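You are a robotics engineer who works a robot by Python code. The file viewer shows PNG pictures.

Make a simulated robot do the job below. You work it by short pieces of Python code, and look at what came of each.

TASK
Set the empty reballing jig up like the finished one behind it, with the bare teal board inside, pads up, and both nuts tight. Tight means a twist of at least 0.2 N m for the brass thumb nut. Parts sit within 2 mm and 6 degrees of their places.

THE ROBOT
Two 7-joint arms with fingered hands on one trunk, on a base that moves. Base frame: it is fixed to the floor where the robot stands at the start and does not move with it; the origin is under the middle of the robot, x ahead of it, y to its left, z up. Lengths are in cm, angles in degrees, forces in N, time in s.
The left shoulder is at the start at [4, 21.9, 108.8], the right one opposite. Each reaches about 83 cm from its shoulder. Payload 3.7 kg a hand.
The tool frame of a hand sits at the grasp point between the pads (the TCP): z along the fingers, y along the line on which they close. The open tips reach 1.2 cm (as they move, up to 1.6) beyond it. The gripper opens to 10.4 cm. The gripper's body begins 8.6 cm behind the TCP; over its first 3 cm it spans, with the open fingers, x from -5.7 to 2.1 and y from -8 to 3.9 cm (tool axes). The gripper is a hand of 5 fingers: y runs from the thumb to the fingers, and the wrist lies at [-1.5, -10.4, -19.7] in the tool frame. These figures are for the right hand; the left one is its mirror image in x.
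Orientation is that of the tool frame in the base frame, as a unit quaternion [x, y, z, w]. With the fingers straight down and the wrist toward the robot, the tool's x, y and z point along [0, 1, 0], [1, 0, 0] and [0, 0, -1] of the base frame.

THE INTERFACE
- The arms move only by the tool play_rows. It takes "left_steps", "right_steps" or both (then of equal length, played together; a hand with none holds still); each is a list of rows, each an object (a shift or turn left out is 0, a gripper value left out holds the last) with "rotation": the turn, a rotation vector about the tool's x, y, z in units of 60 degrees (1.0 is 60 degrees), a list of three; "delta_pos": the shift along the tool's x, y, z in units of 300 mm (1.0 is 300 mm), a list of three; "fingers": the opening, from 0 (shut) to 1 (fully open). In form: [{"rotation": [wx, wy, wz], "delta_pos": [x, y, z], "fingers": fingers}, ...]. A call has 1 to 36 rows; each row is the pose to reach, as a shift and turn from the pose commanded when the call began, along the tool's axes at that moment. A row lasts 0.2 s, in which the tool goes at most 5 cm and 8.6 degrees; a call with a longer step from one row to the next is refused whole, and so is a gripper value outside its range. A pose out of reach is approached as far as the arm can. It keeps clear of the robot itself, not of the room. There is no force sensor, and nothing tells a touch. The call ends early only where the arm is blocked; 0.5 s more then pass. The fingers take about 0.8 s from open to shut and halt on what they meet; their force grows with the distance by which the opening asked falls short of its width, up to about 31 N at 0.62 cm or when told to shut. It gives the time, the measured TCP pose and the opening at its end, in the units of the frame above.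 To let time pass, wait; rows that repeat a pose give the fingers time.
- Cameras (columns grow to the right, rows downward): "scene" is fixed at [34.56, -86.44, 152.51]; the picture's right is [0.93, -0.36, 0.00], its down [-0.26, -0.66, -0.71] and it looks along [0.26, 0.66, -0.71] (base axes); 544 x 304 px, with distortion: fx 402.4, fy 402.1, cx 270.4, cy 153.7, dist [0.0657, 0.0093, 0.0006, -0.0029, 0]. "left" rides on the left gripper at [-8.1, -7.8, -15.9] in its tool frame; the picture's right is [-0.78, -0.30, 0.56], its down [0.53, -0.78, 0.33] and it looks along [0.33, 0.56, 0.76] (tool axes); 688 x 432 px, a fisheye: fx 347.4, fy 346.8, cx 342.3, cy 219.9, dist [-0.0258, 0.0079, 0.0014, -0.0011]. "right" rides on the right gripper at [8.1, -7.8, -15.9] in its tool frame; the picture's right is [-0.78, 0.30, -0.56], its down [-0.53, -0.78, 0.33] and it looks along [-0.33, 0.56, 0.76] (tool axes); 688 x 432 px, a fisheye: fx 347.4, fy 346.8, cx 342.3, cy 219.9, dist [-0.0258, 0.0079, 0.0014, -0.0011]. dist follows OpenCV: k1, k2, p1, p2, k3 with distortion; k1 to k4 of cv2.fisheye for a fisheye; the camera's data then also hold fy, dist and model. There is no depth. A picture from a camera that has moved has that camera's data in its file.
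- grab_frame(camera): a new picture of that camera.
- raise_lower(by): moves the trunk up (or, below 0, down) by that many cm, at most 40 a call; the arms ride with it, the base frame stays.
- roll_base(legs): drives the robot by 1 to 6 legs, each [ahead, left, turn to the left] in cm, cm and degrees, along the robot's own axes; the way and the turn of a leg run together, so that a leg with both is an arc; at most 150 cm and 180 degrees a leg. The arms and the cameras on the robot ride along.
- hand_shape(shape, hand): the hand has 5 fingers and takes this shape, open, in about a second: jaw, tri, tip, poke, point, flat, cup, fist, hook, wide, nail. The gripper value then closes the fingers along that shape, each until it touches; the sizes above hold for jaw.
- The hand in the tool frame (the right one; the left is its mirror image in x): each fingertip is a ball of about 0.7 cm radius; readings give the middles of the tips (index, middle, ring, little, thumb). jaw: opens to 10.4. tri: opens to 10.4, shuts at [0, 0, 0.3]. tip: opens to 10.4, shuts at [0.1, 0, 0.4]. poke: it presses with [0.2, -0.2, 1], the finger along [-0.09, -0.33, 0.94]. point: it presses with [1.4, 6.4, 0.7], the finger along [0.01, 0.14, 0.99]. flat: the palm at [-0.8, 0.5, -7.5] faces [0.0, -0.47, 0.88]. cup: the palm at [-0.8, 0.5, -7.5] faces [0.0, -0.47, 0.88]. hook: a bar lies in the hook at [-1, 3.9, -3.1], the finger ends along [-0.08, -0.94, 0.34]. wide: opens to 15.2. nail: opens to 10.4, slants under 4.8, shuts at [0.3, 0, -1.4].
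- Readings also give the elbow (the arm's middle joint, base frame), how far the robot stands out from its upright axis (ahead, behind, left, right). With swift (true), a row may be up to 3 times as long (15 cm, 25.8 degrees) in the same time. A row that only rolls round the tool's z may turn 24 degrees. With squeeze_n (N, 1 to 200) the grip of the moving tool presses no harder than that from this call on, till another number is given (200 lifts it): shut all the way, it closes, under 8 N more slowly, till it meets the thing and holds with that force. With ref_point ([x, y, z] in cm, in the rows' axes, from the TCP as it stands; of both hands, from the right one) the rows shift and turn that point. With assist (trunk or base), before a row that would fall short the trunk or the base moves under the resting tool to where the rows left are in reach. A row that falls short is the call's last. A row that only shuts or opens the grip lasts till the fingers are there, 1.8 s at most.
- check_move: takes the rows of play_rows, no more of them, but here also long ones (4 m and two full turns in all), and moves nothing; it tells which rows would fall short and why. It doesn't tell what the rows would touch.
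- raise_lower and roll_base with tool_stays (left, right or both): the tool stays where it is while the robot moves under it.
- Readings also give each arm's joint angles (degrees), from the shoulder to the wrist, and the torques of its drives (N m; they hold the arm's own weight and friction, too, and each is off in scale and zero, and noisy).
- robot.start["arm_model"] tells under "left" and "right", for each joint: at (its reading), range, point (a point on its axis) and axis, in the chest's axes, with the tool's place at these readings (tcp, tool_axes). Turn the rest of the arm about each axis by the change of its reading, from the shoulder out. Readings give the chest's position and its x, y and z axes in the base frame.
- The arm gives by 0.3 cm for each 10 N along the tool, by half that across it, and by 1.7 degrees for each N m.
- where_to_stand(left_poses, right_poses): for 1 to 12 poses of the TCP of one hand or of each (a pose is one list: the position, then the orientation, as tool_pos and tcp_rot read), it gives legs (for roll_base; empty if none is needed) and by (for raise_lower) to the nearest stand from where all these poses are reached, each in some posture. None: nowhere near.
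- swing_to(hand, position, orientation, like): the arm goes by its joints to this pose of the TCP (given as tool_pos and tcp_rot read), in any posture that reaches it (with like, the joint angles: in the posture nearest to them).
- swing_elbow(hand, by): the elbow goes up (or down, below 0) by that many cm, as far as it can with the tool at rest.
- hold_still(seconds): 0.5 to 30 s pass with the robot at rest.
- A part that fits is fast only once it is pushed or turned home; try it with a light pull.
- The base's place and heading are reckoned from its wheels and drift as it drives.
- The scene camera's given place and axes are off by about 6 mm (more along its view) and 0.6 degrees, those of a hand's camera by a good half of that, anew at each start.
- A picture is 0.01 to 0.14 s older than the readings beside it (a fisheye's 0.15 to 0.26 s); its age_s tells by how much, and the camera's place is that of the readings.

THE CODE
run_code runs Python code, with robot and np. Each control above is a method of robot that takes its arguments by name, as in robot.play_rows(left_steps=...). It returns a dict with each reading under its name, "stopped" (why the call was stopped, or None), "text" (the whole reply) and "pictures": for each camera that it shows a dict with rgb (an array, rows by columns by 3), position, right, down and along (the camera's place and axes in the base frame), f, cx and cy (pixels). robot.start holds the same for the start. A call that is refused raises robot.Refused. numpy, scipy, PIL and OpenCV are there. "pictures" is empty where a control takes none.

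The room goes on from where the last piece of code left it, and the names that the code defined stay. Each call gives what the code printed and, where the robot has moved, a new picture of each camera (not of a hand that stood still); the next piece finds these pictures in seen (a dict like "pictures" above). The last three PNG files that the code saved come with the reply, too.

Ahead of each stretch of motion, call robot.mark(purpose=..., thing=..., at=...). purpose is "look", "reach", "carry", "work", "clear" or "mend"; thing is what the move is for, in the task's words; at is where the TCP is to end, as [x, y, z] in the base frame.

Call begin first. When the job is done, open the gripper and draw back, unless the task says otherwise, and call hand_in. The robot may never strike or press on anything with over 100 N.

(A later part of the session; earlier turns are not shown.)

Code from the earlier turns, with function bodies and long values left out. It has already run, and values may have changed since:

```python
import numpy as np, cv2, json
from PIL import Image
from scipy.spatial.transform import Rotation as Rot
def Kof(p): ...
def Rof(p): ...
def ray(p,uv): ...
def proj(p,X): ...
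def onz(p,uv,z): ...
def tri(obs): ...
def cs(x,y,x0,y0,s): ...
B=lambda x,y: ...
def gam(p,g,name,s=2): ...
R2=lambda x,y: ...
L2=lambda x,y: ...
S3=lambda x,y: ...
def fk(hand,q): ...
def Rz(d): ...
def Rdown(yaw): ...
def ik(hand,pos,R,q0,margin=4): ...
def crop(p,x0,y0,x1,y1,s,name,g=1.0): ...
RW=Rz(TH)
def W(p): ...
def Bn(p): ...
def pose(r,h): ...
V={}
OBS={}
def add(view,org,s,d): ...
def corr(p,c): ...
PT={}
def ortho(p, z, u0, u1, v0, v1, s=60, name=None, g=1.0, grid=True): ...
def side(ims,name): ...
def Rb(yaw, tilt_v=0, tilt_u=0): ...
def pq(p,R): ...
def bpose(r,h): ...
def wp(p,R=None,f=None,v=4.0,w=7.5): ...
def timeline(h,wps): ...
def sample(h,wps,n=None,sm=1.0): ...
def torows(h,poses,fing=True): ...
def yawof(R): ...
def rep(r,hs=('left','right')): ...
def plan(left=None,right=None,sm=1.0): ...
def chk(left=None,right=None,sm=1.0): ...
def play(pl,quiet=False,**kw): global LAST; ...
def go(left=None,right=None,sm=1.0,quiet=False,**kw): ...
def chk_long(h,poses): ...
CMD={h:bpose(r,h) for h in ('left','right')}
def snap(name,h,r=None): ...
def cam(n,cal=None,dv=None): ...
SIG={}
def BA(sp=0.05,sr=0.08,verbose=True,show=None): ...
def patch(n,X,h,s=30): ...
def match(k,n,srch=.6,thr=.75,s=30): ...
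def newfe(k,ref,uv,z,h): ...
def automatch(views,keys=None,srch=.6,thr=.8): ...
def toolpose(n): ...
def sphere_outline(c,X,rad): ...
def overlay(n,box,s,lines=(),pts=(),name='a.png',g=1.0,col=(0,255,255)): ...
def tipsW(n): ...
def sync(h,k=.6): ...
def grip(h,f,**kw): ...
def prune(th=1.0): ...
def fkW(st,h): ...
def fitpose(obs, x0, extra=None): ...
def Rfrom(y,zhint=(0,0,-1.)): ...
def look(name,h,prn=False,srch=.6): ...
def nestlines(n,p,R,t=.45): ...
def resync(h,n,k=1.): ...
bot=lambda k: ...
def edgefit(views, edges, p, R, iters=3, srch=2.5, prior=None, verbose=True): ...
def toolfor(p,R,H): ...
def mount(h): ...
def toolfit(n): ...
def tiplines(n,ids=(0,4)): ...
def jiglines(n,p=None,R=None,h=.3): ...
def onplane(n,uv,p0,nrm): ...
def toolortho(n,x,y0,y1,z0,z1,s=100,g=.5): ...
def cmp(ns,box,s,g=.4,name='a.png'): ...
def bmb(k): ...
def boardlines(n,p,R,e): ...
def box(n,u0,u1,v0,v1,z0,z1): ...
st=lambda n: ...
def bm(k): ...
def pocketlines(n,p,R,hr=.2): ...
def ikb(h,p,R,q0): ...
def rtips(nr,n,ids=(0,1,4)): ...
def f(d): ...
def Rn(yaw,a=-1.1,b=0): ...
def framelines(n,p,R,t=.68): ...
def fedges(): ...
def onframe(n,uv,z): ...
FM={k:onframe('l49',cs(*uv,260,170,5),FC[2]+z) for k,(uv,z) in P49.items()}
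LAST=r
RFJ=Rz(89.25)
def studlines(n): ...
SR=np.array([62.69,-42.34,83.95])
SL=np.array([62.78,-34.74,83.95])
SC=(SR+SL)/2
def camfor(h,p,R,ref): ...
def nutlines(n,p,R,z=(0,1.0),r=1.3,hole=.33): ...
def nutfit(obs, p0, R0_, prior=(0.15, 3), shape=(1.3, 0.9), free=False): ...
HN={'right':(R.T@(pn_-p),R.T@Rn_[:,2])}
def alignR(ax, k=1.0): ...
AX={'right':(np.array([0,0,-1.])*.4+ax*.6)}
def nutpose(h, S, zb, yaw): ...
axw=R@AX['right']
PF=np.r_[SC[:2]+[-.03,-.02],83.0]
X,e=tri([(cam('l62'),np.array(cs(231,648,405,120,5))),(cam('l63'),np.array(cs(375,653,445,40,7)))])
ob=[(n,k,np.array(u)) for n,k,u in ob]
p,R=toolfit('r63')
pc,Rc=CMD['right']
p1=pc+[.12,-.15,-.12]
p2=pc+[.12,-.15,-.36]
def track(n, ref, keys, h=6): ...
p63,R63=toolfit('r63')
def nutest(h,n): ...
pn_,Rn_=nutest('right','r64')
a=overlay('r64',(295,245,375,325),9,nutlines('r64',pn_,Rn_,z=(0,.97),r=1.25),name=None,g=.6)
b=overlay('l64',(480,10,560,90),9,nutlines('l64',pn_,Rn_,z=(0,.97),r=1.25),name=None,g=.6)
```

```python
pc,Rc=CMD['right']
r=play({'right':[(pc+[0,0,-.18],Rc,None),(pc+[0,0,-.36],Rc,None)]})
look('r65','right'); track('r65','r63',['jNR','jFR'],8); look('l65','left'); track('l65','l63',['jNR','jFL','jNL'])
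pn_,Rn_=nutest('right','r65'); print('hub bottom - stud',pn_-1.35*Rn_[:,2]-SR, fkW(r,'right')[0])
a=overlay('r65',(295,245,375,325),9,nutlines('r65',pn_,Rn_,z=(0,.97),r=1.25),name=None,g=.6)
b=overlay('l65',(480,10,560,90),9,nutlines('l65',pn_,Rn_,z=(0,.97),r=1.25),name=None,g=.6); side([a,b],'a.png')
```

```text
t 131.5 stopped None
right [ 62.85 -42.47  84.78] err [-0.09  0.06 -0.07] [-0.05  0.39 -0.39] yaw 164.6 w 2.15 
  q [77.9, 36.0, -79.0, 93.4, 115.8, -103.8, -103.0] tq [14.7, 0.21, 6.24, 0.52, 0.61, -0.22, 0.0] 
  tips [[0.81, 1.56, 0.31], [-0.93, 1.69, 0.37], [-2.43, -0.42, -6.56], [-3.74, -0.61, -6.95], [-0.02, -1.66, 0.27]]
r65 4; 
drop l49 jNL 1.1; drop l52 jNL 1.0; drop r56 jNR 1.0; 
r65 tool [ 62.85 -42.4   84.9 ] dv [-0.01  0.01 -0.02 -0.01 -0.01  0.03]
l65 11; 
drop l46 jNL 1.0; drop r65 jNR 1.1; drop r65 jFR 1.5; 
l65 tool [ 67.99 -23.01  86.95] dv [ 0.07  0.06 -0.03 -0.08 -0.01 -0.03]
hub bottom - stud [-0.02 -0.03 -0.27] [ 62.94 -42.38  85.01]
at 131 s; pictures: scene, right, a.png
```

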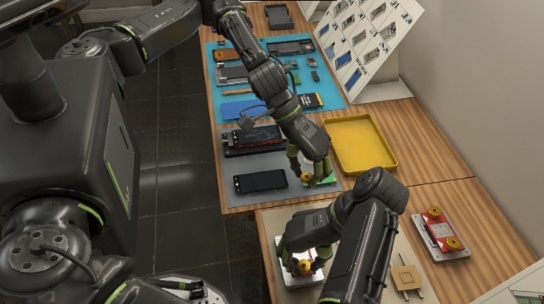

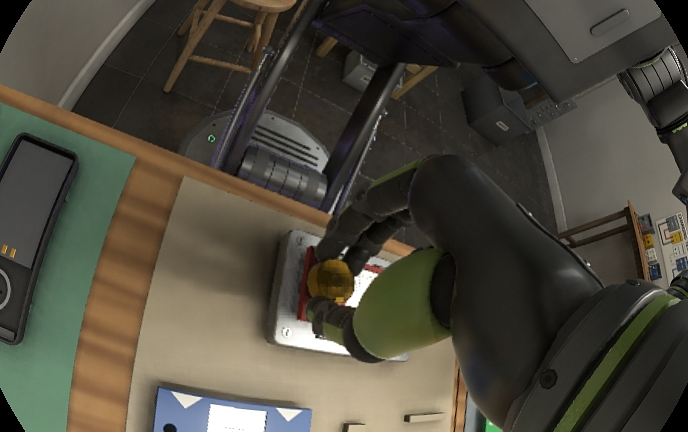

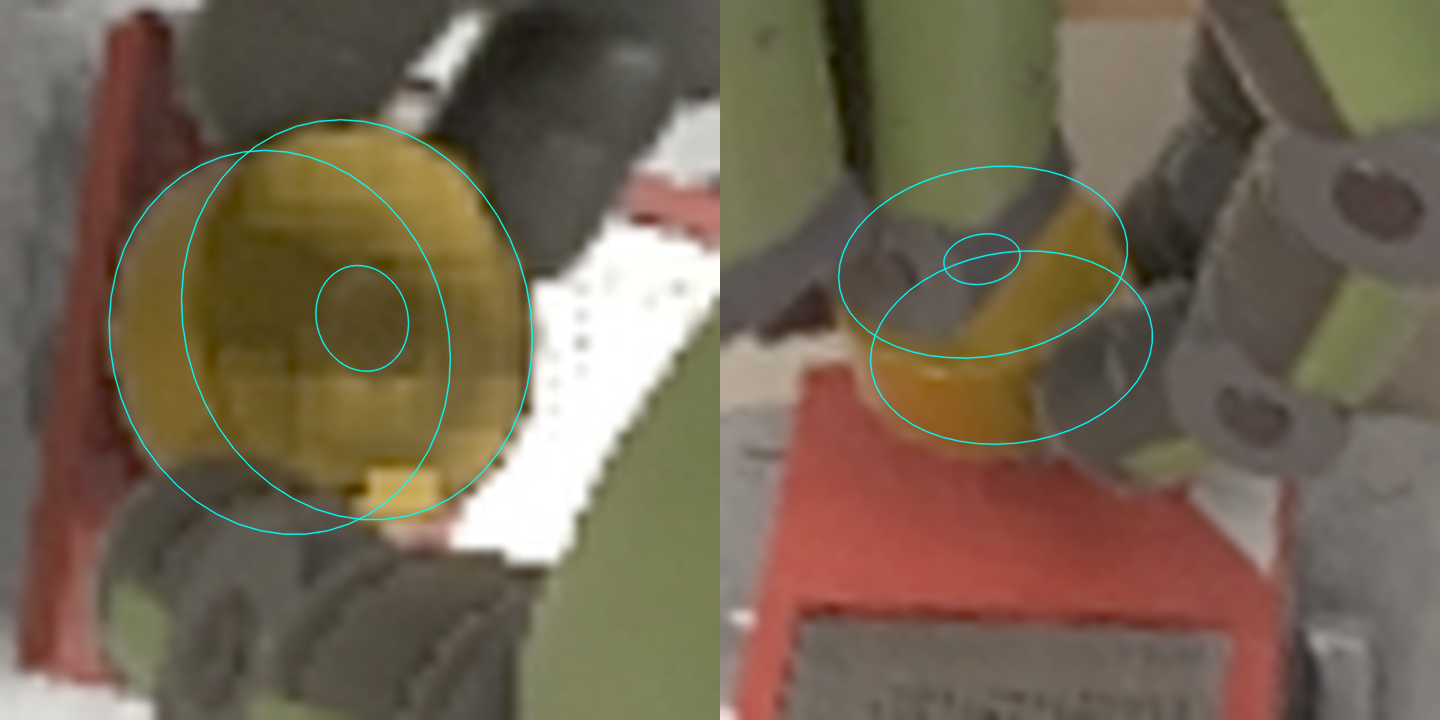

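```python
pc,Rc=CMD['right']
r=play({'right':[(pc+[0,0,-.16],Rc,None),(pc+[0,0,-.32],Rc,None)]})
look('r66','right'); look('l66','left'); track('l66','l63',['jNR','jFL','jNL'])
pn_,Rn_=nutest('right','r66'); print('hub bottom - stud',pn_-1.35*Rn_[:,2]-SR, fkW(r,'right')[0])
a=overlay('r66',(295,245,375,325),9,nutlines('r66',pn_,Rn_,z=(0,.97),r=1.25),name=None,g=.6)
b=overlay('l66',(480,10,560,90),9,nutlines('l66',pn_,Rn_,z=(0,.97),r=1.25),name=None,g=.6); side([a,b],'a.png')
```

```text
t 132.1 stopped None
right [ 62.93 -42.32  84.72] err [-0.    0.22  0.19] [-0.05  0.39 -0.39] yaw 164.6 w 2.15 
  q [77.7, 36.1, -79.0, 93.5, 115.6, -103.6, -103.1] tq [13.54, 1.62, 5.45, 0.49, 0.26, -0.42, -0.01] 
  tips [[0.81, 1.56, 0.31], [-0.93, 1.69, 0.37], [-2.43, -0.42, -6.56], [-3.74, -0.61, -6.95], [-0.02, -1.66, 0.27]]
r66 4; 

r66 tool [ 62.82 -42.38  84.71] dv [-0.04  0.   -0.02 -0.02 -0.01  0.05]
l66 11; 

l66 tool [ 68.   -23.    86.93] dv [ 0.07  0.05  0.   -0.07 -0.01 -0.02]
hub bottom - stud [-0.06 -0.01 -0.46] [ 62.92 -42.36  84.86]
at 132 s; pictures: scene, a.png
```

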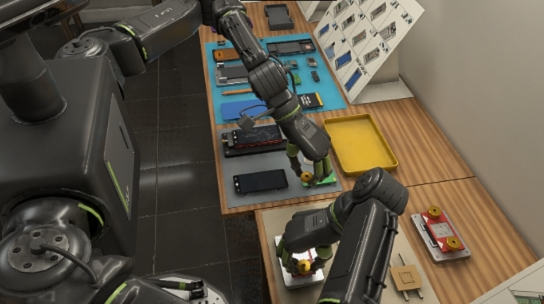

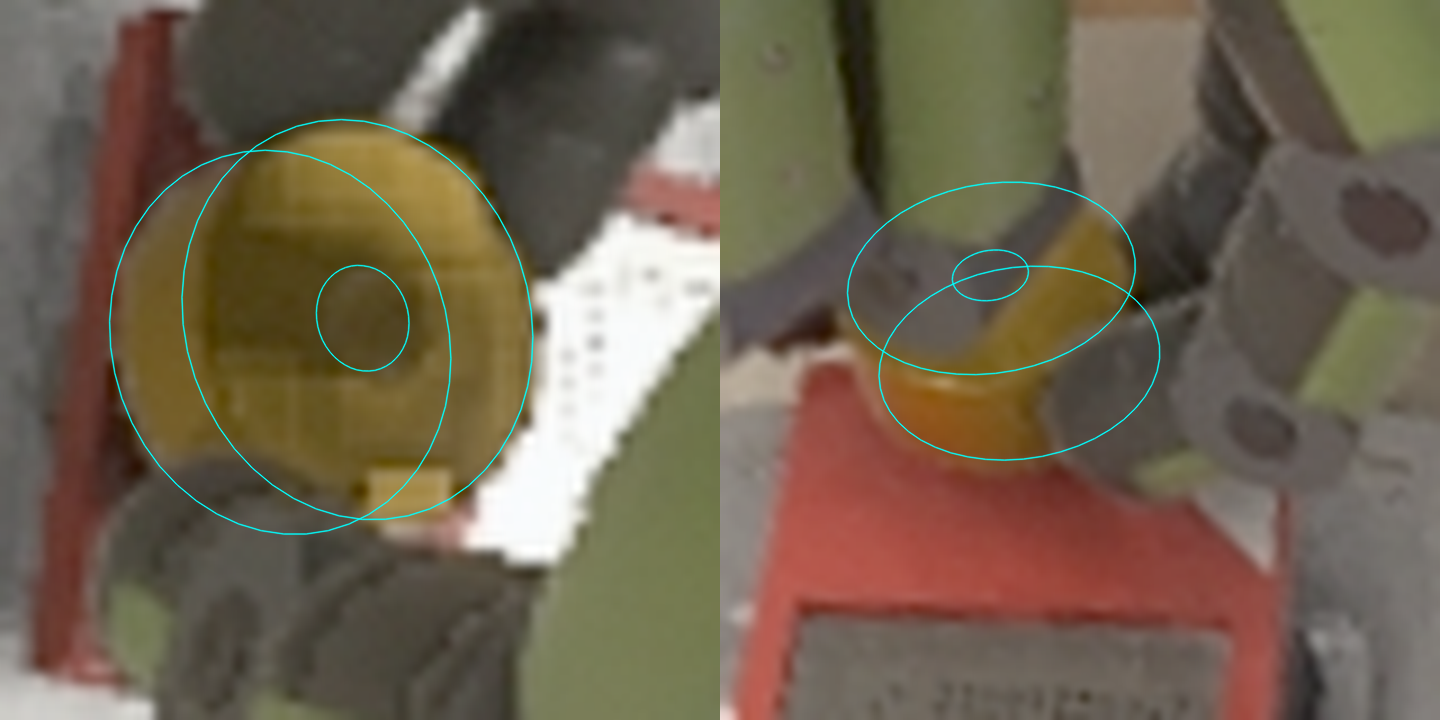

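```python
def corr_r(y): return np.array([.10,-.12,0])*np.clip((y-90)/75,0,1.1)
NOFF={'right':np.array([.02,.15,0.]),'left':np.array([0.,.12,0.])}
def spose(h,S,z,y,tilt=0.):
    R=Rb(y)@alignR(AX[h],tilt) if tilt else Rb(y)
    c=corr_r(y) if h=='right' else corr_l(y)
    return np.r_[(S-R@NOFF[h])[:2],z]+c,R
def yawprof(y0,y1,step):
    n=int(np.ceil(abs(y1-y0)/step+1)); w=np.ones(n); w[0]=w[-1]=.35; 
    if n>5: w[1]=w[-2]=.8
    if abs(y1-y0)/w.sum()>step: return yawprof(y0,y1,step*.97)
    return y0+(y1-y0)*np.cumsum(w)/w.sum()
pc,Rc=CMD['right']; print(pc,spose('right',SR,pc[2],165,1.)[0])
ys=yawprof(165,5,14); print(ys.round())
rows=[spose('right',SR,pc[2]-.06*(165-y)/160,y,1.)+(None,) for y in ys]
rr=robot.check_move(right_steps=torows('right',rows)); print(rr['text'])
```

```text
[ 62.93 -42.54  84.53] [ 62.94 -42.48  84.53]
[160. 150. 137. 124. 111.  98.  85.  72.  59.  46.  33.  20.  10.   5.]
every row is in reach
right fingertips at the last pose, as now bent (base frame): [[55.3, -52.4, 84.1], [55.3, -54.2, 84.2], [53.2, -55.5, 91.1], [52.9, -56.7, 91.5], [52.0, -53.0, 84.2]]
at 132 s; pictures: scene
```

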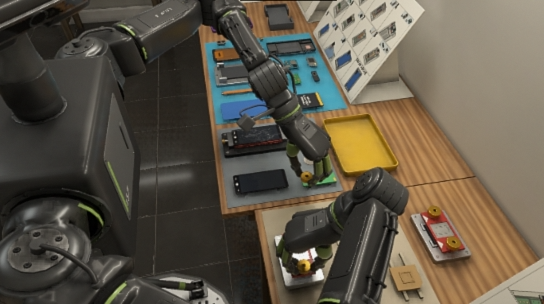

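```python
robot.mark(purpose='work',thing='brass thumb nut',at=list(W(rows[-1][0])))
try:
    r=play({'right':rows})
except robot.Refused as e:
    print('refused',e); r=None
if r:
    look('r67','right'); look('l67','left'); track('l67','l63',['jNR','jFL','jNL'])
    pn_,Rn_=nutest('right','r67'); print('top',pn_,'hub bottom - stud',pn_-1.35*Rn_[:,2]-SR, fkW(r,'right')[0])
    a=overlay('r67',(295,245,375,325),9,nutlines('r67',pn_,Rn_,z=(0,.97),r=1.25),name=None,g=.6)
    b=overlay('l67',(480,10,560,90),9,nutlines('l67',pn_,Rn_,z=(0,.97),r=1.25),name=None,g=.6); side([a,b],'a.png')
```

```text
t 135.3 stopped None
right [ 62.53 -42.33  84.55] err [-0.01  0.04  0.08] [ 0.19  0.01 -0.24] yaw 4.8 w 2.12 
  q [71.9, 50.8, -79.5, 140.0, 44.1, -91.4, 80.0] tq [9.4, 2.91, 4.23, 0.5, -0.56, -1.05, -0.14] 
  tips [[0.81, 1.56, 0.31], [-0.93, 1.69, 0.37], [-2.43, -0.42, -6.56], [-3.74, -0.61, -6.95], [0.09, -1.66, 0.16]]
r67 4; 
drop r67 blueh1 1.0; 
r67 tool [ 62.61 -42.26  84.69] dv [-0.02 -0.09 -0.07  0.1  -0.01 -0.02]
l67 9; 

l67 tool [ 67.89 -22.95  86.96] dv [ 0.01  0.12  0.07 -0.15  0.04  0.01]
top [ 62.74 -42.18  84.82] hub bottom - stud [ 0.1   0.12 -0.48] [ 62.5  -41.89  84.76]
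at 135 s; pictures: scene, right, a.png
```

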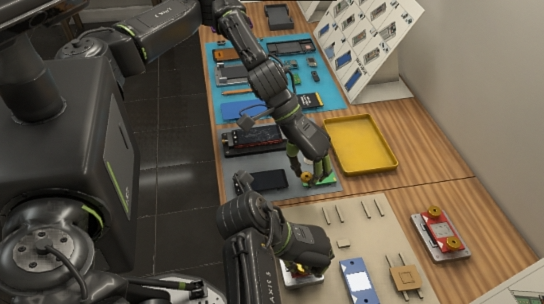

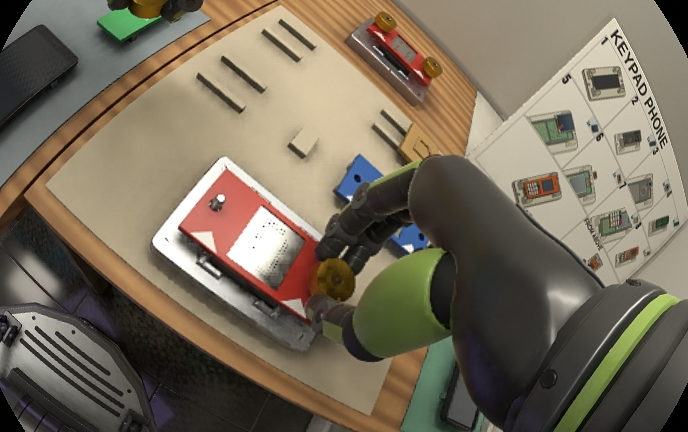

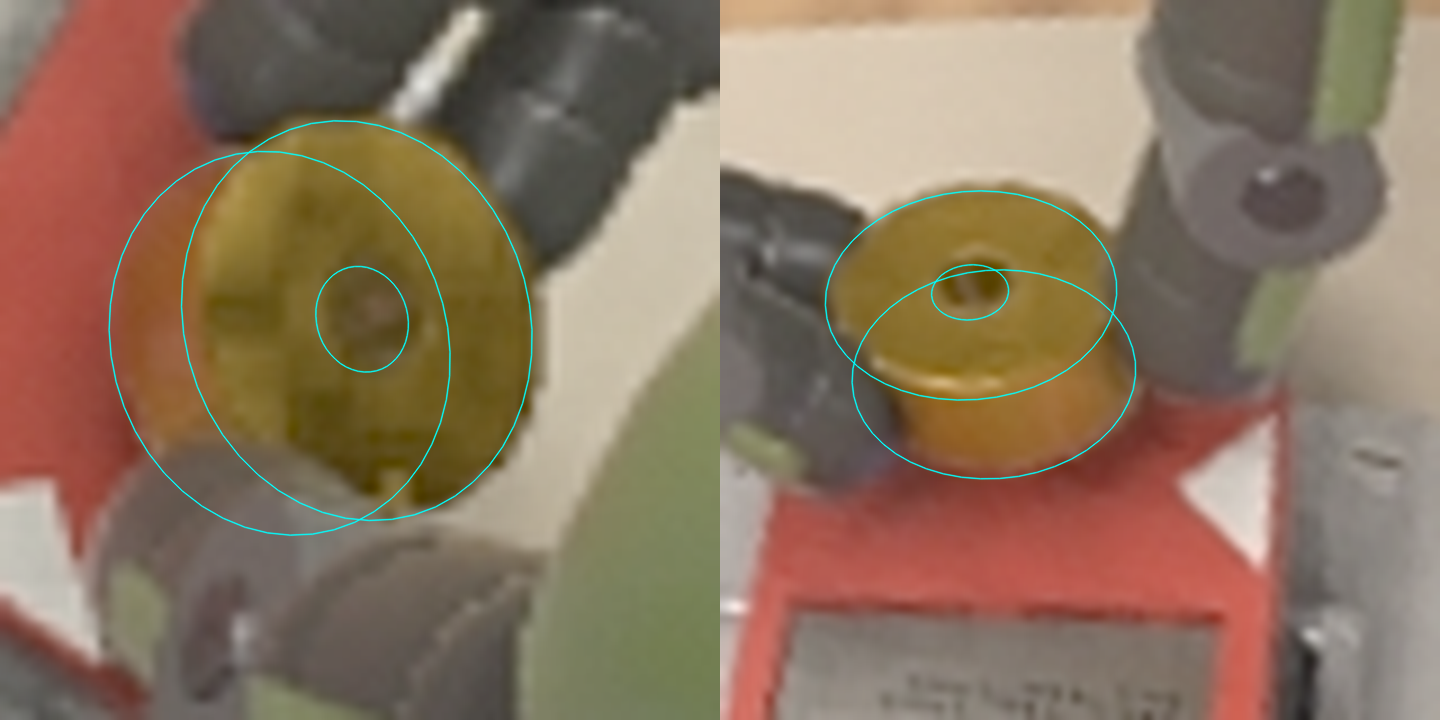

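```python
X,e=tri([(cam('r67'),np.array(cs(363,316,295,245,9))),(cam('l67'),np.array(cs(975-720,283,480,10,9)))]); print(Bn(X),e)
def vplane(n,S,w=2.2,z0=82.5,z1=86.,s=110,g=.6):
    # picture rectified on the vertical plane through the stud that faces the camera
    c=cam(n); d=S[:2]-Bn(c['position'])[:2]; d/=np.linalg.norm(d); a=np.array([d[1],-d[0]])
    xs=np.arange(-w,w,1/s); zs=np.arange(z1,z0,-1/s); Xg,Zg=np.meshgrid(xs,zs)
    P=np.stack([S[0]+a[0]*Xg,S[1]+a[1]*Xg,Zg],-1).reshape(-1,3); m=proj(c,W(P)).reshape(*Xg.shape,2).astype(np.float32)
    im=cv2.remap(c['rgb'],m[...,0],m[...,1],cv2.INTER_CUBIC); im=(255*(im/255.)**g).astype(np.uint8)
    for z in np.arange(z0,z1,.5):
        y=int((z1-z)*s); cv2.line(im,(0,y),(25,y),(0,255,255),1); cv2.putText(im,'%.1f'%z,(27,y+4),0,.4,(0,255,255),1); cv2.circle(im,(int(w*s),y),1,(0,255,255),-1)
    return im
side([vplane(n,SR,w=1.6,z0=82,z1=86.5,s=110) for n in ('l64','l65','l66','l67')],'a.png')
```

```text
[ 62.65 -42.08  85.02] [array([-0.1,  0.1]), array([-0.1, -0.1])]
at 135 s; pictures: a.png
```

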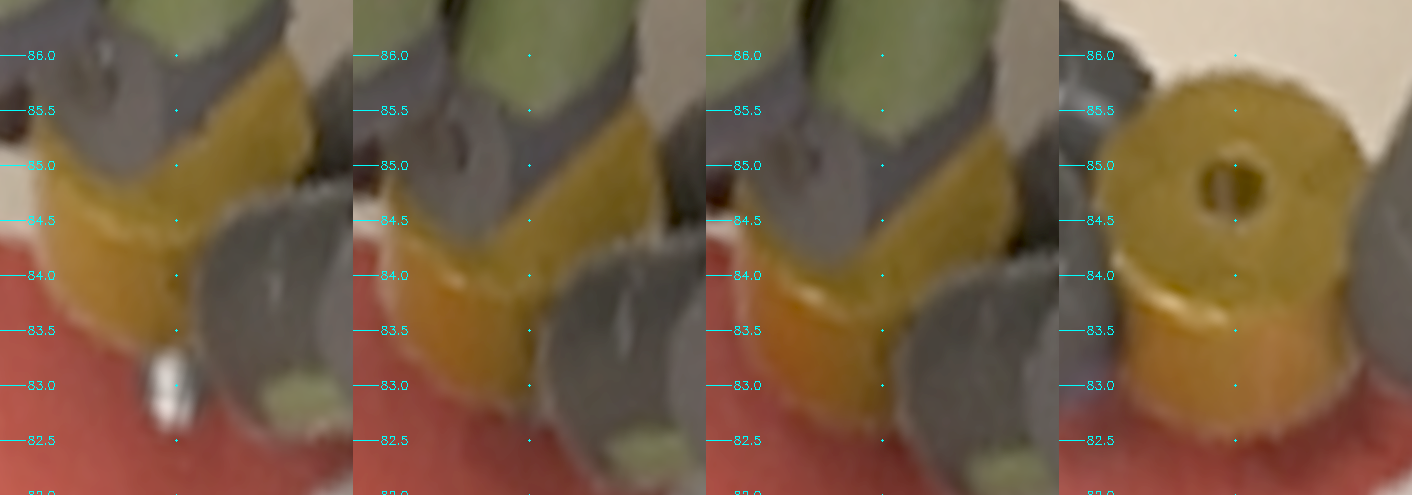

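```python
def back_rows(h,S,y0,y1,z,f=.38,step=20):
    pc,Rc=CMD[h]; rows=[(pc,Rc,f)]
    ys=yawprof(y0,y1,step)
    for i,y in enumerate(ys):
        k=min(1,(i+1)/3); rows.append(spose(h,S,pc[2]+(z-pc[2])*k,y)+(f,))
    return rows
def turn_rows(h,S,y0,y1,z,dz,step=14):
    p,R=spose(h,S,z,y0); rows=[(p,R,0.)]
    for y in yawprof(y0,y1,step): rows.append(spose(h,S,z-dz*(y0-y)/(y0-y1),y)+(0.,))
    return rows
rows=back_rows('right',SR,5,165,84.58); print(len(rows))
r=play({'right':rows})
look('r68','right'); look('l68','left'); track('l68','l63',['jNR','jFL','jNL'])
p,R=toolfit('r68')
a=overlay('r68',(295,230,385,345),5,nutlines('r68',np.r_[SR[:2],84.8],np.eye(3),z=(0,.97),r=1.25)+tiplines('r68',(0,1,4)),name=None,g=.6)
b=vplane('l68',SR,w=1.6,z0=82,z1=86.5,s=128)[:575]
side([a,b],'a.png')
```

```text
11
t 138.6 stopped None
right [ 62.97 -42.49  84.67] err [ 0.03 -0.01  0.09] [0.41 0.23 0.02] yaw 165.0 w 3.84 
  q [78.1, 35.3, -80.2, 92.1, 116.4, -103.9, -103.8] tq [14.96, 0.2, 6.11, 0.84, 0.64, -0.1, 0.04] 
  tips [[0.91, 2.67, 0.37], [-0.78, 2.7, 0.44], [-2.49, -0.72, -5.54], [-3.63, -0.84, -6.18], [-0.04, -2.78, 0.3]]
r68 4; 

r68 tool [ 62.84 -42.28  84.61] dv [-0.05  0.07 -0.01  0.01 -0.06 -0.08]
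l68 9; 

l68 tool [ 67.93 -22.97  87.04] dv [-0.03 -0.   -0.05 -0.02 -0.01 -0.02]
at 139 s; pictures: scene, right, a.png
```

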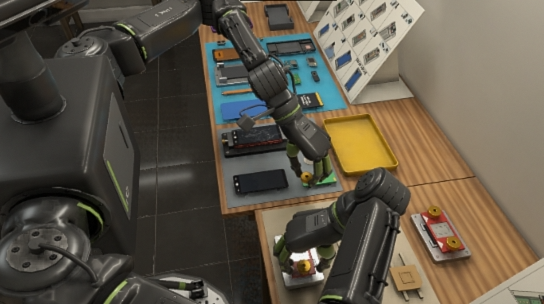

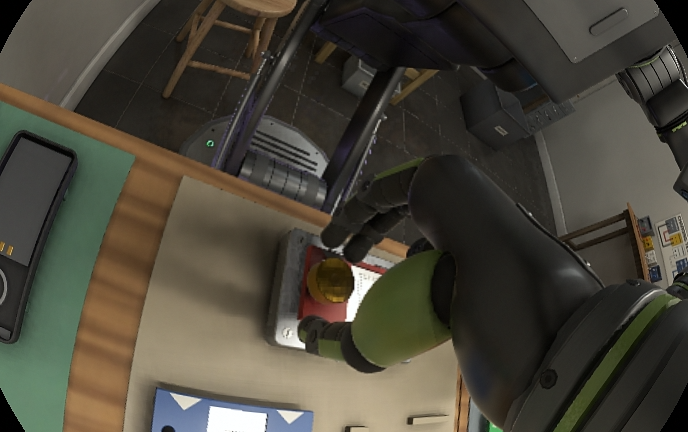

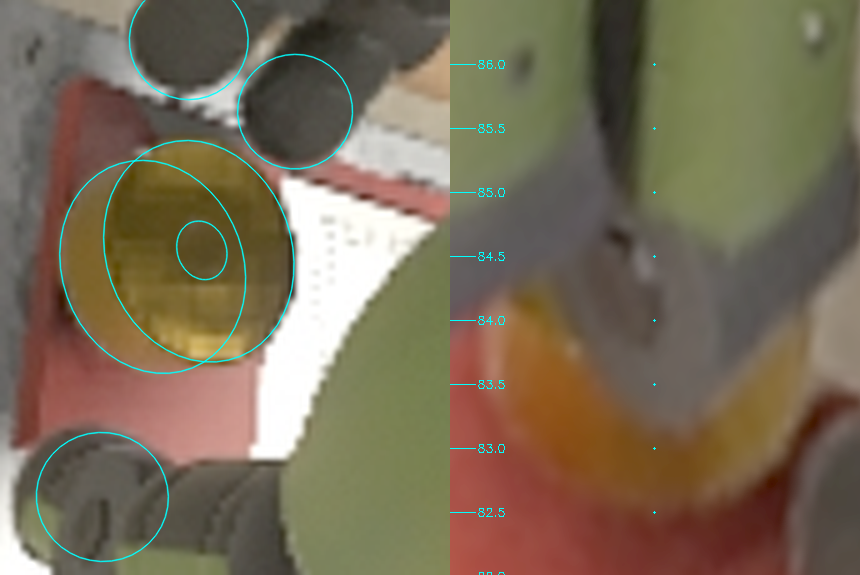

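```python
rows=turn_rows('right',SR,165,5,84.58,.1)
r=play({'right':rows})
def chkn(i,h='right',S=None,prev=()):
    S=SR if S is None else S; o='left' if h=='right' else 'right'
    no=o[0]+str(i); nh=h[0]+str(i)
    look(no,o); track(no,REF[o],['jNR','jFL','jNL','jFR']); snap(nh,h)
    ims=[vplane(n,S,w=1.6,z0=82,z1=86.2,s=110)[:460] for n in list(prev)+[no]]
    x0=295 if h=='right' else 305
    ims.append(np.array(Image.fromarray((255*(V[nh]['p']['rgb'][240:332,x0:x0+80]/255.)**.6).astype(np.uint8)).resize((400,460),Image.LANCZOS)))
    side(ims,'a.png')
REF={'left':'l63'}
chkn(69,prev=['l67'])
```

```text
t 142.8 stopped None
right [ 62.52 -42.4   84.6 ] err [-0.03 -0.03  0.12] [ 0.27 -0.21 -0.31] yaw 4.7 w 1.63 
  q [71.1, 51.9, -80.2, 140.8, 41.7, -89.9, 80.9] tq [10.39, 2.74, 5.14, 0.54, -0.88, -0.49, -0.1] 
  tips [[0.91, 1.63, 0.4], [-0.89, 1.78, 0.39], [-2.5, -0.42, -6.65], [-3.67, -0.6, -7.07], [0.0, -1.51, 0.3]]
l69 9; 

l69 tool [ 67.97 -22.97  86.95] dv [-0.02 -0.03  0.01 -0.01  0.   -0.05]
at 143 s; pictures: scene, right, a.png
```

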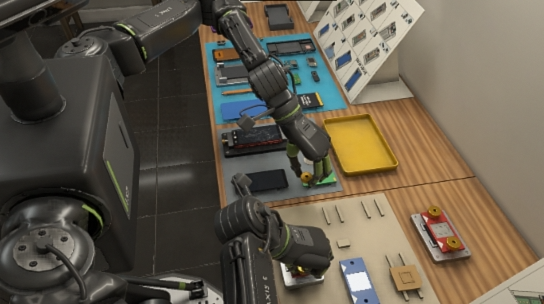

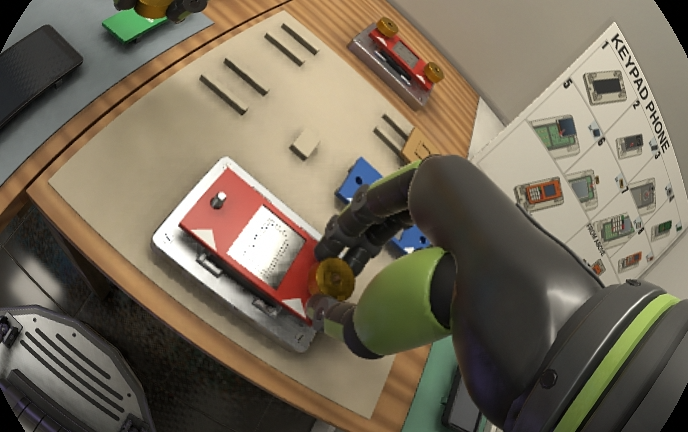

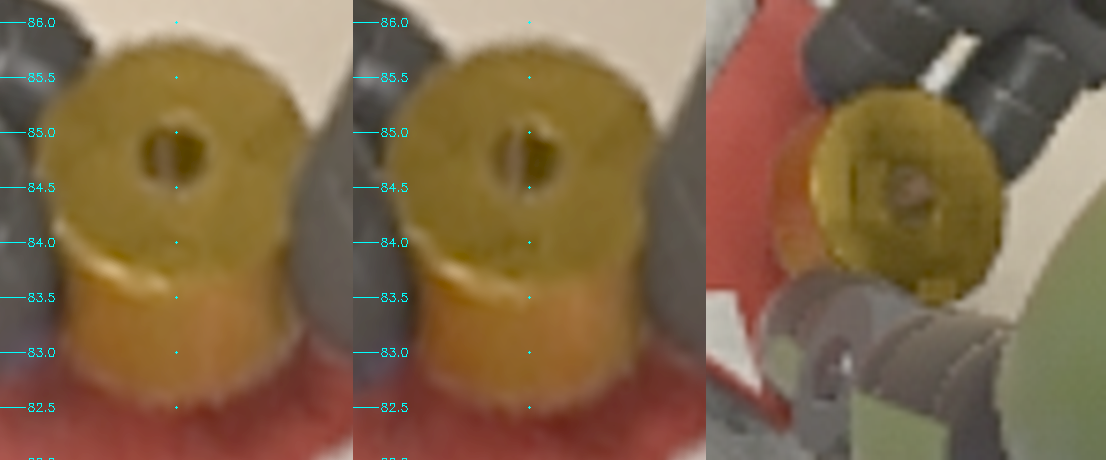

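```python
def pshift(na,nb,X,h=5,sr=5,s=8):
    a=V[na]['p']['rgb'].astype(np.float32); b=V[nb]['p']['rgb'].astype(np.float32)
    u=proj(cam(na),W(X))[0]; g=proj(cam(nb),W(X))[0]
    def pat(im,c,w):
        xs=np.arange(-w*s,w*s+1)/s; mx,my=np.meshgrid(c[0]+xs,c[1]+xs); return cv2.GaussianBlur(cv2.remap(im,mx.astype(np.float32),my.astype(np.float32),cv2.INTER_CUBIC),(0,0),s*.5)
    m=cv2.matchTemplate(pat(b,g,h+sr),pat(a,u,h),cv2.TM_CCOEFF_NORMED); _,mx,_,(x,y)=cv2.minMaxLoc(m)
    return (np.array([x,y])-sr*s)/s,mx
def drop(na,nb,S,z,verbose=True):
    refs=[PF+RFJ@FM[k] for k in ('w1','w2','w3t','w4t','t1','t1b')]
    rs=[pshift(na,nb,X) for X in refs]; rr=np.median([d for d,m in rs if m>.85],0)
    d,m=pshift(na,nb,np.r_[S[:2],z],h=7,sr=7)
    J=proj(cam(nb),W(np.r_[S[:2],z-.1]))[0]-proj(cam(nb),W(np.r_[S[:2],z]))[0]
    if verbose: print([(dd.tolist(),round(mm,2)) for dd,mm in rs],d,round(m,2))
    dz=((d-rr)@J)/(J@J)*.1; print(na,nb,'nut went down %.3f cm'%dz); return dz
drop('l67','l69',SR,84.78);
```

```text
[([0.0, -0.125], 0.98), ([-0.125, -0.125], 0.99), ([-0.125, -0.25], 1.0), ([-0.25, 0.25], 0.99), ([0.0, -0.125], 1.0), ([-0.125, -0.125], 1.0)] [0.   0.38] 0.96
l67 l69 nut went down 0.052 cm
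at 143 s; pictures: none, as the robot has not moved
```

```python
def stroke(h,S,ya,yb,z,dz,f=.34,sq=None,step=14,y_from=None):
    y0=yb if y_from is None else y_from
    rows=back_rows(h,S,y0,ya,z,f=f,step=21)
    rows[-1]=rows[-1][:2]+(.27,)
    rows+=turn_rows(h,S,ya,yb,z,dz,step)
    kw={} if sq is None else dict(squeeze_n=sq)
    r=play({h:rows},quiet=True,**kw); p,R=bpose(r,h)
    print('t',r['time'],r['stopped'],len(rows),'err',p-CMD[h][0],'yaw %.1f'%yawof(R),'w',r[h+'_width'],'tq',r[h+'_joint torques'],'q',r[h+'_joint angles'])
    return r
ztop=84.73; idx=69
for it in range(3):
    r=stroke('right',SR,165,5,ztop-.22,.07); idx+=1
    chkn(idx,prev=['l%d'%(idx-1)]); dz=drop('l%d'%(idx-1),'l%d'%idx,SR,ztop,False); ztop-=dz
    if r['stopped'] or dz<.025: break
print(ztop)
```

```text
t 150.3 None 26 err [-0.01 -0.01  0.12] yaw 4.8 w 1.67 tq [9.97, 2.17, 5.08, 1.53, -0.45, -0.69, -0.1] q [73.8, 52.2, -82.7, 141.0, 42.4, -88.8, 82.2]
l70 8; 
drop l69 jNR 3.3; 
l70 tool [ 67.98 -22.97  87.02] dv [ 0.02  0.02 -0.03 -0.05  0.05 -0.04]
l69 l70 nut went down 0.036 cm
t 157.6 None 26 err [ 0.03 -0.06  0.15] yaw 4.8 w 1.89 tq [10.29, 2.49, 5.55, 0.68, -0.84, -0.62, -0.11] q [78.9, 52.3, -88.5, 140.8, 42.8, -86.5, 84.5]
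l71 7; 

l71 tool [ 67.97 -22.98  87.01] dv [ 0.01  0.02  0.01 -0.05  0.03 -0.04]
l70 l71 nut went down 0.032 cm
t 164.5 None 26 err [0.06 0.16 0.1 ] yaw 4.8 w 1.65 tq [10.0, 2.23, 4.5, 0.06, -0.7, -0.95, -0.18] q [85.3, 52.1, -95.5, 140.7, 43.5, -83.6, 87.8]
l72 9; 

l72 tool [ 67.96 -22.98  86.97] dv [ 0.03  0.01  0.02 -0.05  0.04 -0.05]
l71 l72 nut went down 0.050 cm
84.61263841385079
at 165 s; pictures: scene, a.png
```

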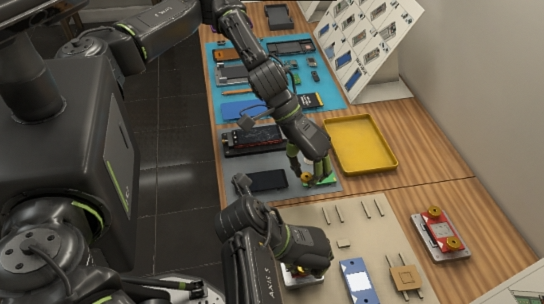

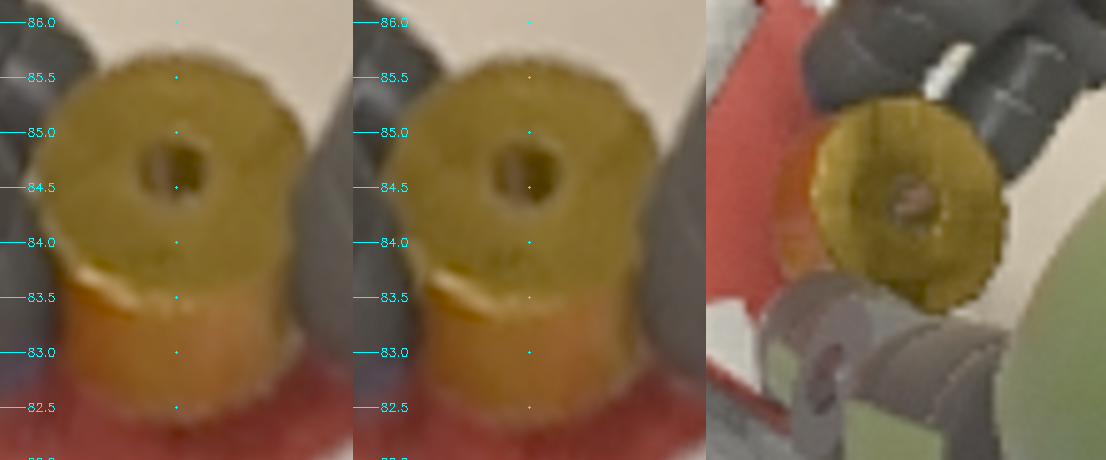

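```python
def stroke(h,S,ya,yb,z,dz,f=.34,sq=None,step=14,y_from=None):
    y0=yb if y_from is None else y_from
    rows=back_rows(h,S,y0,ya,z,f=f,step=21)
    rows[-1]=rows[-1][:2]+(.27,)
    rows+=turn_rows(h,S,ya,yb,z,dz,step)
    t=robot.check_move(**{h+'_steps':torows(h,rows)})['text']
    if not t.startswith('every row'): print(t); return None
    kw={} if sq is None else dict(squeeze_n=sq)
    r=play({h:rows},quiet=True,**kw); p,R=bpose(r,h)
    print('t',r['time'],r['stopped'],'err',p-CMD[h][0],'yaw %.1f'%yawof(R),'w',r[h+'_width'],'tq',r[h+'_joint torques'],'q',r[h+'_joint angles'],'elbow',Bn(r[h+'_elbow']).round(0),'tips',[r[h+'_fingertips'][i] for i in (0,1,4)])
    return r
print(Bn(LAST['right_elbow']))
for it in range(3):
    r=stroke('right',SR,165,5,ztop-.22,.06)
    if r is None: break
    idx+=1
    chkn(idx,prev=['l%d'%(idx-1)]); dz=drop('l%d'%(idx-1),'l%d'%idx,SR,ztop,False); ztop-=dz
    if r['stopped'] or dz<.02: break
print(ztop); drop('l67','l%d'%idx,SR,84.7)
```

```text
[ 49.74 -73.48 106.4 ]
t 171.7 None err [0.1  0.11 0.04] yaw 5.1 w 1.9 tq [9.43, 0.54, 4.28, 0.34, -0.43, -0.57, -0.09] q [88.4, 52.1, -98.8, 140.6, 44.3, -81.8, 88.6] elbow [ 49. -74. 108.] tips [[0.94, 1.72, 0.47], [-0.88, 1.63, 0.38], [0.05, -1.5, 0.22]]
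l73 9; 
drop l72 jNR 3.3; 
l73 tool [ 67.98 -23.01  86.99] dv [ 0.02  0.01  0.03 -0.04  0.04 -0.03]
l72 l73 nut went down 0.032 cm
t 179.1 None err [-0.01  0.25 -0.03] yaw 4.8 w 1.88 tq [11.51, 1.34, 5.63, -0.39, -1.05, -1.23, -0.13] q [90.8, 51.5, -102.0, 140.5, 43.8, -80.5, 90.7] elbow [ 50. -74. 109.] tips [[0.9, 1.51, 0.36], [-0.87, 1.71, 0.28], [0.11, -1.61, 0.24]]
l74 9; 

l74 tool [ 67.98 -22.94  87.06] dv [-0.02  0.   -0.03 -0.02 -0.01 -0.08]
l73 l74 nut went down 0.036 cm
t 186.1 None err [0.07 0.07 0.08] yaw 4.8 w 1.87 tq [10.61, 1.13, 5.53, 0.54, -0.76, -0.57, -0.07] q [89.8, 51.7, -100.8, 140.6, 44.0, -81.3, 89.9] elbow [ 50. -74. 108.] tips [[0.93, 1.63, 0.47], [-0.87, 1.71, 0.28], [0.05, -1.49, 0.26]]
l75 9; 
drop l48 jNL 1.0; 
l75 tool [ 67.97 -23.01  87.01] dv [ 0.03  0.02  0.   -0.05  0.03 -0.02]
l74 l75 nut went down 0.046 cm
84.4983862664472
[([0.0, 0.25], 0.98), ([-0.125, 0.0], 0.99), ([-0.125, 0.0], 0.99), ([-0.125, 0.125], 0.99), ([0.0, 0.25], 0.99), ([-0.125, 0.125], 1.0)] [0.88 2.88] 0.95
l67 l75 nut went down 0.295 cm
at 186 s; pictures: scene, a.png
```

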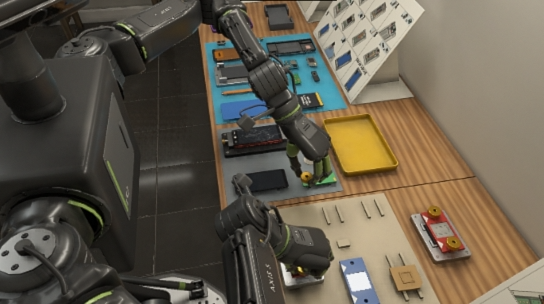

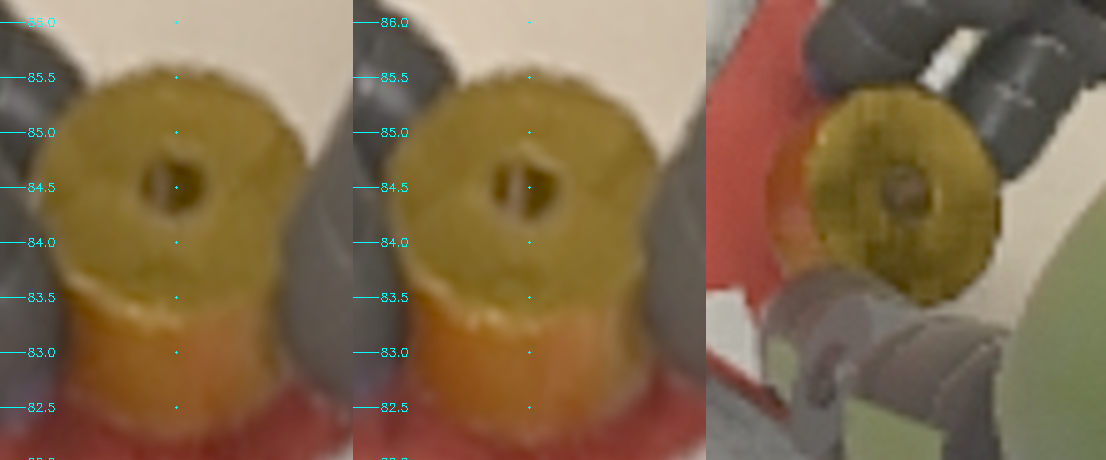

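```python
ztop=84.49
for it in range(3):
    r=stroke('right',SR,165,5,ztop-.2,.05)
    if r is None: break
    idx+=1
    chkn(idx,prev=['l%d'%(idx-1)]); dz=drop('l%d'%(idx-1),'l%d'%idx,SR,ztop,False); ztop-=dz
    if r['stopped'] or dz<.022 or abs(r['right_joint torques'][6]+.11)>.14: break
print(ztop); drop('l67','l%d'%idx,SR,84.7)
```

```text
t 193.6 None err [0.06 0.12 0.16] yaw 5.0 w 1.68 tq [11.03, 0.77, 5.43, 0.22, -0.76, -0.8, -0.11] q [88.3, 52.1, -98.9, 140.7, 43.9, -81.7, 89.1] elbow [ 50. -74. 108.] tips [[1.03, 1.48, 0.41], [-0.85, 1.78, 0.37], [0.04, -1.65, 0.31]]
l76 9; 
drop l42 jNL 1.0; drop l43 jNL 1.0; drop l44 jNL 1.0; 
l76 tool [ 67.98 -22.99  86.99] dv [ 0.01  0.01  0.03 -0.04  0.03 -0.03]
l75 l76 nut went down 0.048 cm
t 200.8 None err [-0.07  0.53  0.02] yaw 5.7 w 1.91 tq [11.92, 3.25, 5.22, -1.59, -1.29, -2.13, -0.14] q [88.1, 51.9, -98.6, 140.7, 44.1, -81.5, 88.7] elbow [ 50. -74. 107.] tips [[0.89, 1.31, 0.34], [-0.88, 1.92, 0.36], [0.63, -1.26, 0.19]]
l77 9; 

l77 tool [ 67.97 -22.91  86.98] dv [ 0.11 -0.02 -0.07  0.04  0.05  0.07]
l76 l77 nut went down 0.037 cm
t 208.2 None err [-0.09  0.61  0.17] yaw 5.5 w 1.6 tq [10.86, 3.53, 3.77, -1.43, -0.54, -2.72, -0.36] q [90.4, 51.7, -101.3, 140.9, 43.7, -80.0, 90.4] elbow [ 50. -74. 108.] tips [[0.9, 1.12, 0.26], [-0.87, 1.9, 0.5], [0.32, -1.35, 0.22]]
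l78 9; 

l78 tool [ 67.94 -22.79  87.06] dv [ 0.05  0.06 -0.04 -0.04  0.03 -0.05]
l77 l78 nut went down 0.010 cm
84.39469501959844
[([-0.875, -0.75], 0.76), ([-0.875, 0.0], 0.98), ([-1.375, -0.25], 1.0), ([-1.25, -0.5], 0.99), ([2.75, 3.0], 0.93), ([-1.75, -0.125], 1.0)] [1.   3.12] 0.95
l67 l78 nut went down 0.382 cm
at 208 s; pictures: scene, right, a.png
```

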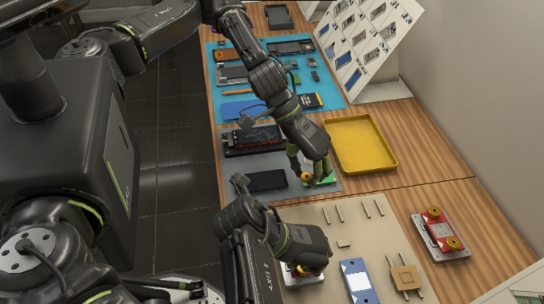

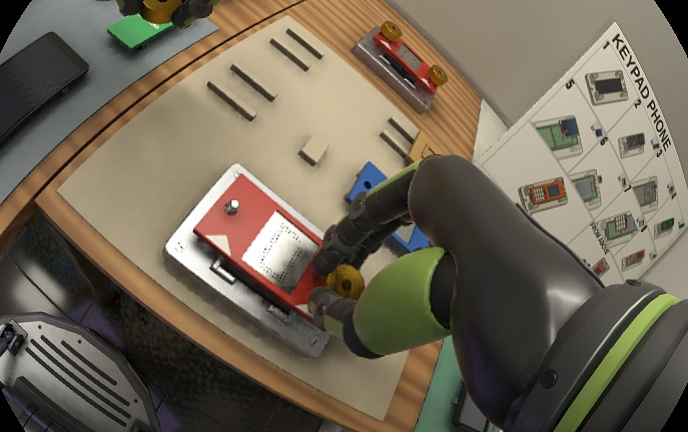

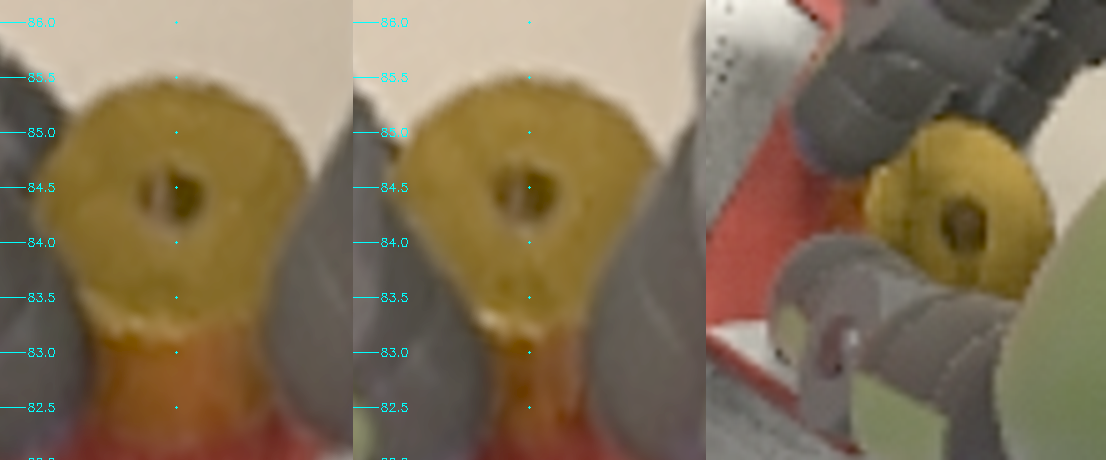

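```python
def wrench(h,st,base,S,verbose=True):
    q=st[h+'_joint angles']; p,R,P,A=fk(h,q); C=RW.T@np.array(st['chest axes']).T
    pt,_=bpose(st,h); c=p+C.T@(np.r_[S[:2],pt[2]-.3]-pt)
    J=np.array([np.r_[C@np.cross(a,(c-b)/100),C@a] for a,b in zip(A,P)])
    d=np.array(st[h+'_joint torques'])-base; sd=np.array([.6,.5,.5,.45,.2,.2,.035])
    M=np.vstack([J/sd[:,None],np.diag([0,0,0,1/.08,1/.08,0])[3:5]]); y=np.r_[d/sd,0,0]
    w=np.linalg.lstsq(M,y,rcond=None)[0]; cov=np.linalg.inv(M.T@M)
    if verbose: print('F on nut',w[:3].round(1),'twist (cw +) %.3f +- %.3f'%(-w[5],np.sqrt(cov[5,5])),'res',(M@w-y).round(1))
    return w
base=np.mean([V['l%d'%i]['st']['right_joint torques'] for i in (72,73,74,75,76)],0); print(base)
for i in range(72,79): print(i,end=' '); wrench('right',V['l%d'%i]['st'],base,SR)
```

```text
[10.52  1.2   5.07  0.15 -0.74 -0.82 -0.12]
72 F on nut [ 0.1 -1.2 -1.2] twist (cw +) -0.027 +- 0.069 res [ 0.2 -1.2  0.2 -0.4  0.3 -0.7 -0.   0.2 -0.1]
73 F on nut [-0.1  1.5 -3.1] twist (cw +) -0.001 +- 0.068 res [ 0.   0.3  0.  -0.   0.1  0.2 -0.  -0.1 -0. ]
74 F on nut [ 0.8 -1.3  2. ] twist (cw +) 0.026 +- 0.068 res [-0.2  0.8  0.   0.2 -0.2  0.4  0.  -0.1  0. ]
75 F on nut [-0.6  0.8  1.2] twist (cw +) 0.009 +- 0.068 res [ 0.3 -0.5 -0.2 -0.1  0.  -0.2  0.   0.1  0. ]
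76 F on nut [-0.3  0.3  1.2] twist (cw +) -0.008 +- 0.069 res [-0.3  0.6 -0.   0.3 -0.3  0.3  0.  -0.1  0. ]
77 F on nut [ 2.3 -5.2  1.9] twist (cw +) 0.182 +- 0.068 res [-0.4  0.2  0.2  0.1 -0.1  0.  -0.  -0.   0. ]
78 F on nut [ 0.1 -8.  -0.1] twist (cw +) 0.065 +- 0.068 res [-0.6  0.9  0.1  0.4 -0.5  0.3  0.  -0.2  0.1]
at 208 s; pictures: none, as the robot has not moved
```

```python
rows=back_rows('right',SR,5,55,84.15,f=.34,step=20); rows[-1]=rows[-1][:2]+(.27,)
rows+=turn_rows('right',SR,55,5,84.15,0.,step=8)
print(len(rows),robot.check_move(right_steps=torows('right',rows))['text'][:40])
r=play({'right':rows},squeeze_n=28)
wrench('right',r,base,SR)
idx=79; chkn(idx,prev=['l77','l78']); drop('l78','l79',SR,84.4); drop('l76','l79',SR,84.4);
```

```text
14 every row is in reach
right fingertips a
t 212.7 stopped None
right [ 62.44 -41.97  84.19] err [-0.11  0.4   0.04] [ 0.18 -0.14  0.82] yaw 5.8 w 1.82 
  q [90.8, 51.5, -103.2, 140.6, 42.9, -79.5, 90.5] tq [11.94, 2.8, 4.91, -1.85, -1.0, -1.96, 0.06] 
  tips [[0.82, 1.32, 0.28], [-0.87, 1.9, 0.25], [-2.65, -0.46, -6.65], [-3.68, -0.47, -7.13], [-0.06, -1.38, 0.24]]
F on nut [ 2.3 -3.8  0.6] twist (cw +) 0.377 +- 0.068 res [-1.1  0.5  0.4  0.6 -0.7 -0.1  0.  -0.1  0.1]
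l79 9; 

l79 tool [ 67.97 -22.89  86.99] dv [ 0.06 -0.04  0.06  0.01  0.08 -0.01]
[([-0.125, 0.5], 0.88), ([-0.375, 0.25], 0.98), ([-0.5, 0.375], 0.99), ([-0.125, 0.375], 0.99), ([-1.875, -1.875], 0.83), ([-0.375, 0.375], 1.0)] [0.   0.12] 0.96
l78 l79 nut went down -0.013 cm
[([-0.25, -0.5], 0.97), ([-0.875, 0.125], 0.99), ([-1.75, 0.25], 0.99), ([-1.125, -0.375], 0.99), ([-0.25, 0.375], 1.0), ([-2.0, 0.125], 1.0)] [0.   0.12] 0.97
l76 l79 nut went down 0.031 cm
at 213 s; pictures: scene, a.png
```

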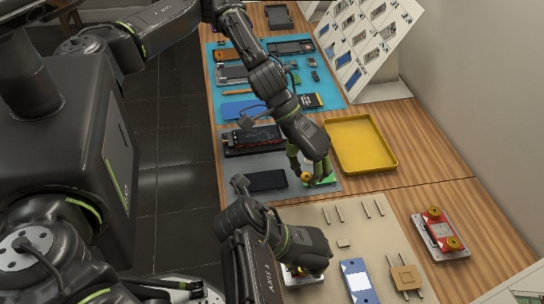

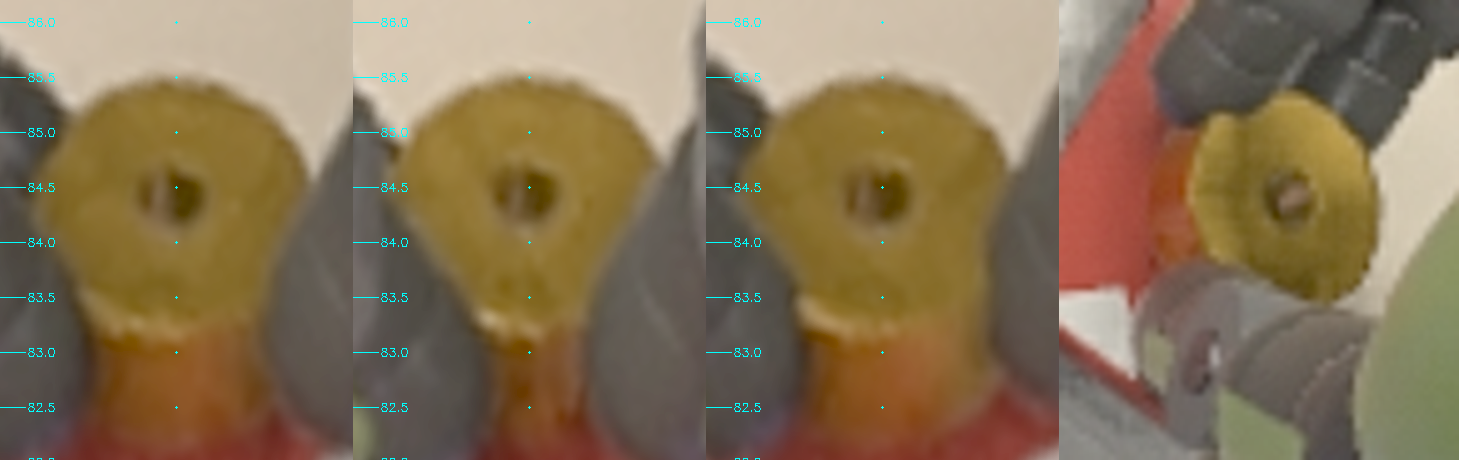

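```python
r=robot.hold_still(seconds=.5); LAST=r; rep(r,['right']); wrench('right',r,base,SR)
print([ (V['l%d'%i]['st']['right_joint torques'][6]) for i in (67,69,70,71,72,73,74,75,76,77,78,79)])
```

```text
t 213.2 stopped None
right [ 62.42 -42.06  84.24] err [-0.12  0.32  0.09] [ 0.18 -0.14  0.73] yaw 5.7 w 1.82 
  q [90.9, 51.4, -103.2, 140.6, 43.0, -79.7, 90.6] tq [11.64, 2.7, 5.17, -1.68, -1.22, -1.81, 0.01] 
  tips [[0.87, 1.41, 0.32], [-0.88, 1.88, 0.35], [-2.65, -0.46, -6.65], [-3.68, -0.47, -7.13], [-0.03, -1.25, 0.19]]
F on nut [ 2.9 -3.3  0.5] twist (cw +) 0.281 +- 0.068 res [-0.4  0.2  0.2  0.2 -0.2  0.   0.  -0.   0. ]
[-0.14, -0.1, -0.1, -0.11, -0.18, -0.09, -0.13, -0.07, -0.11, -0.14, -0.36, 0.06]
at 213 s; pictures: scene
```

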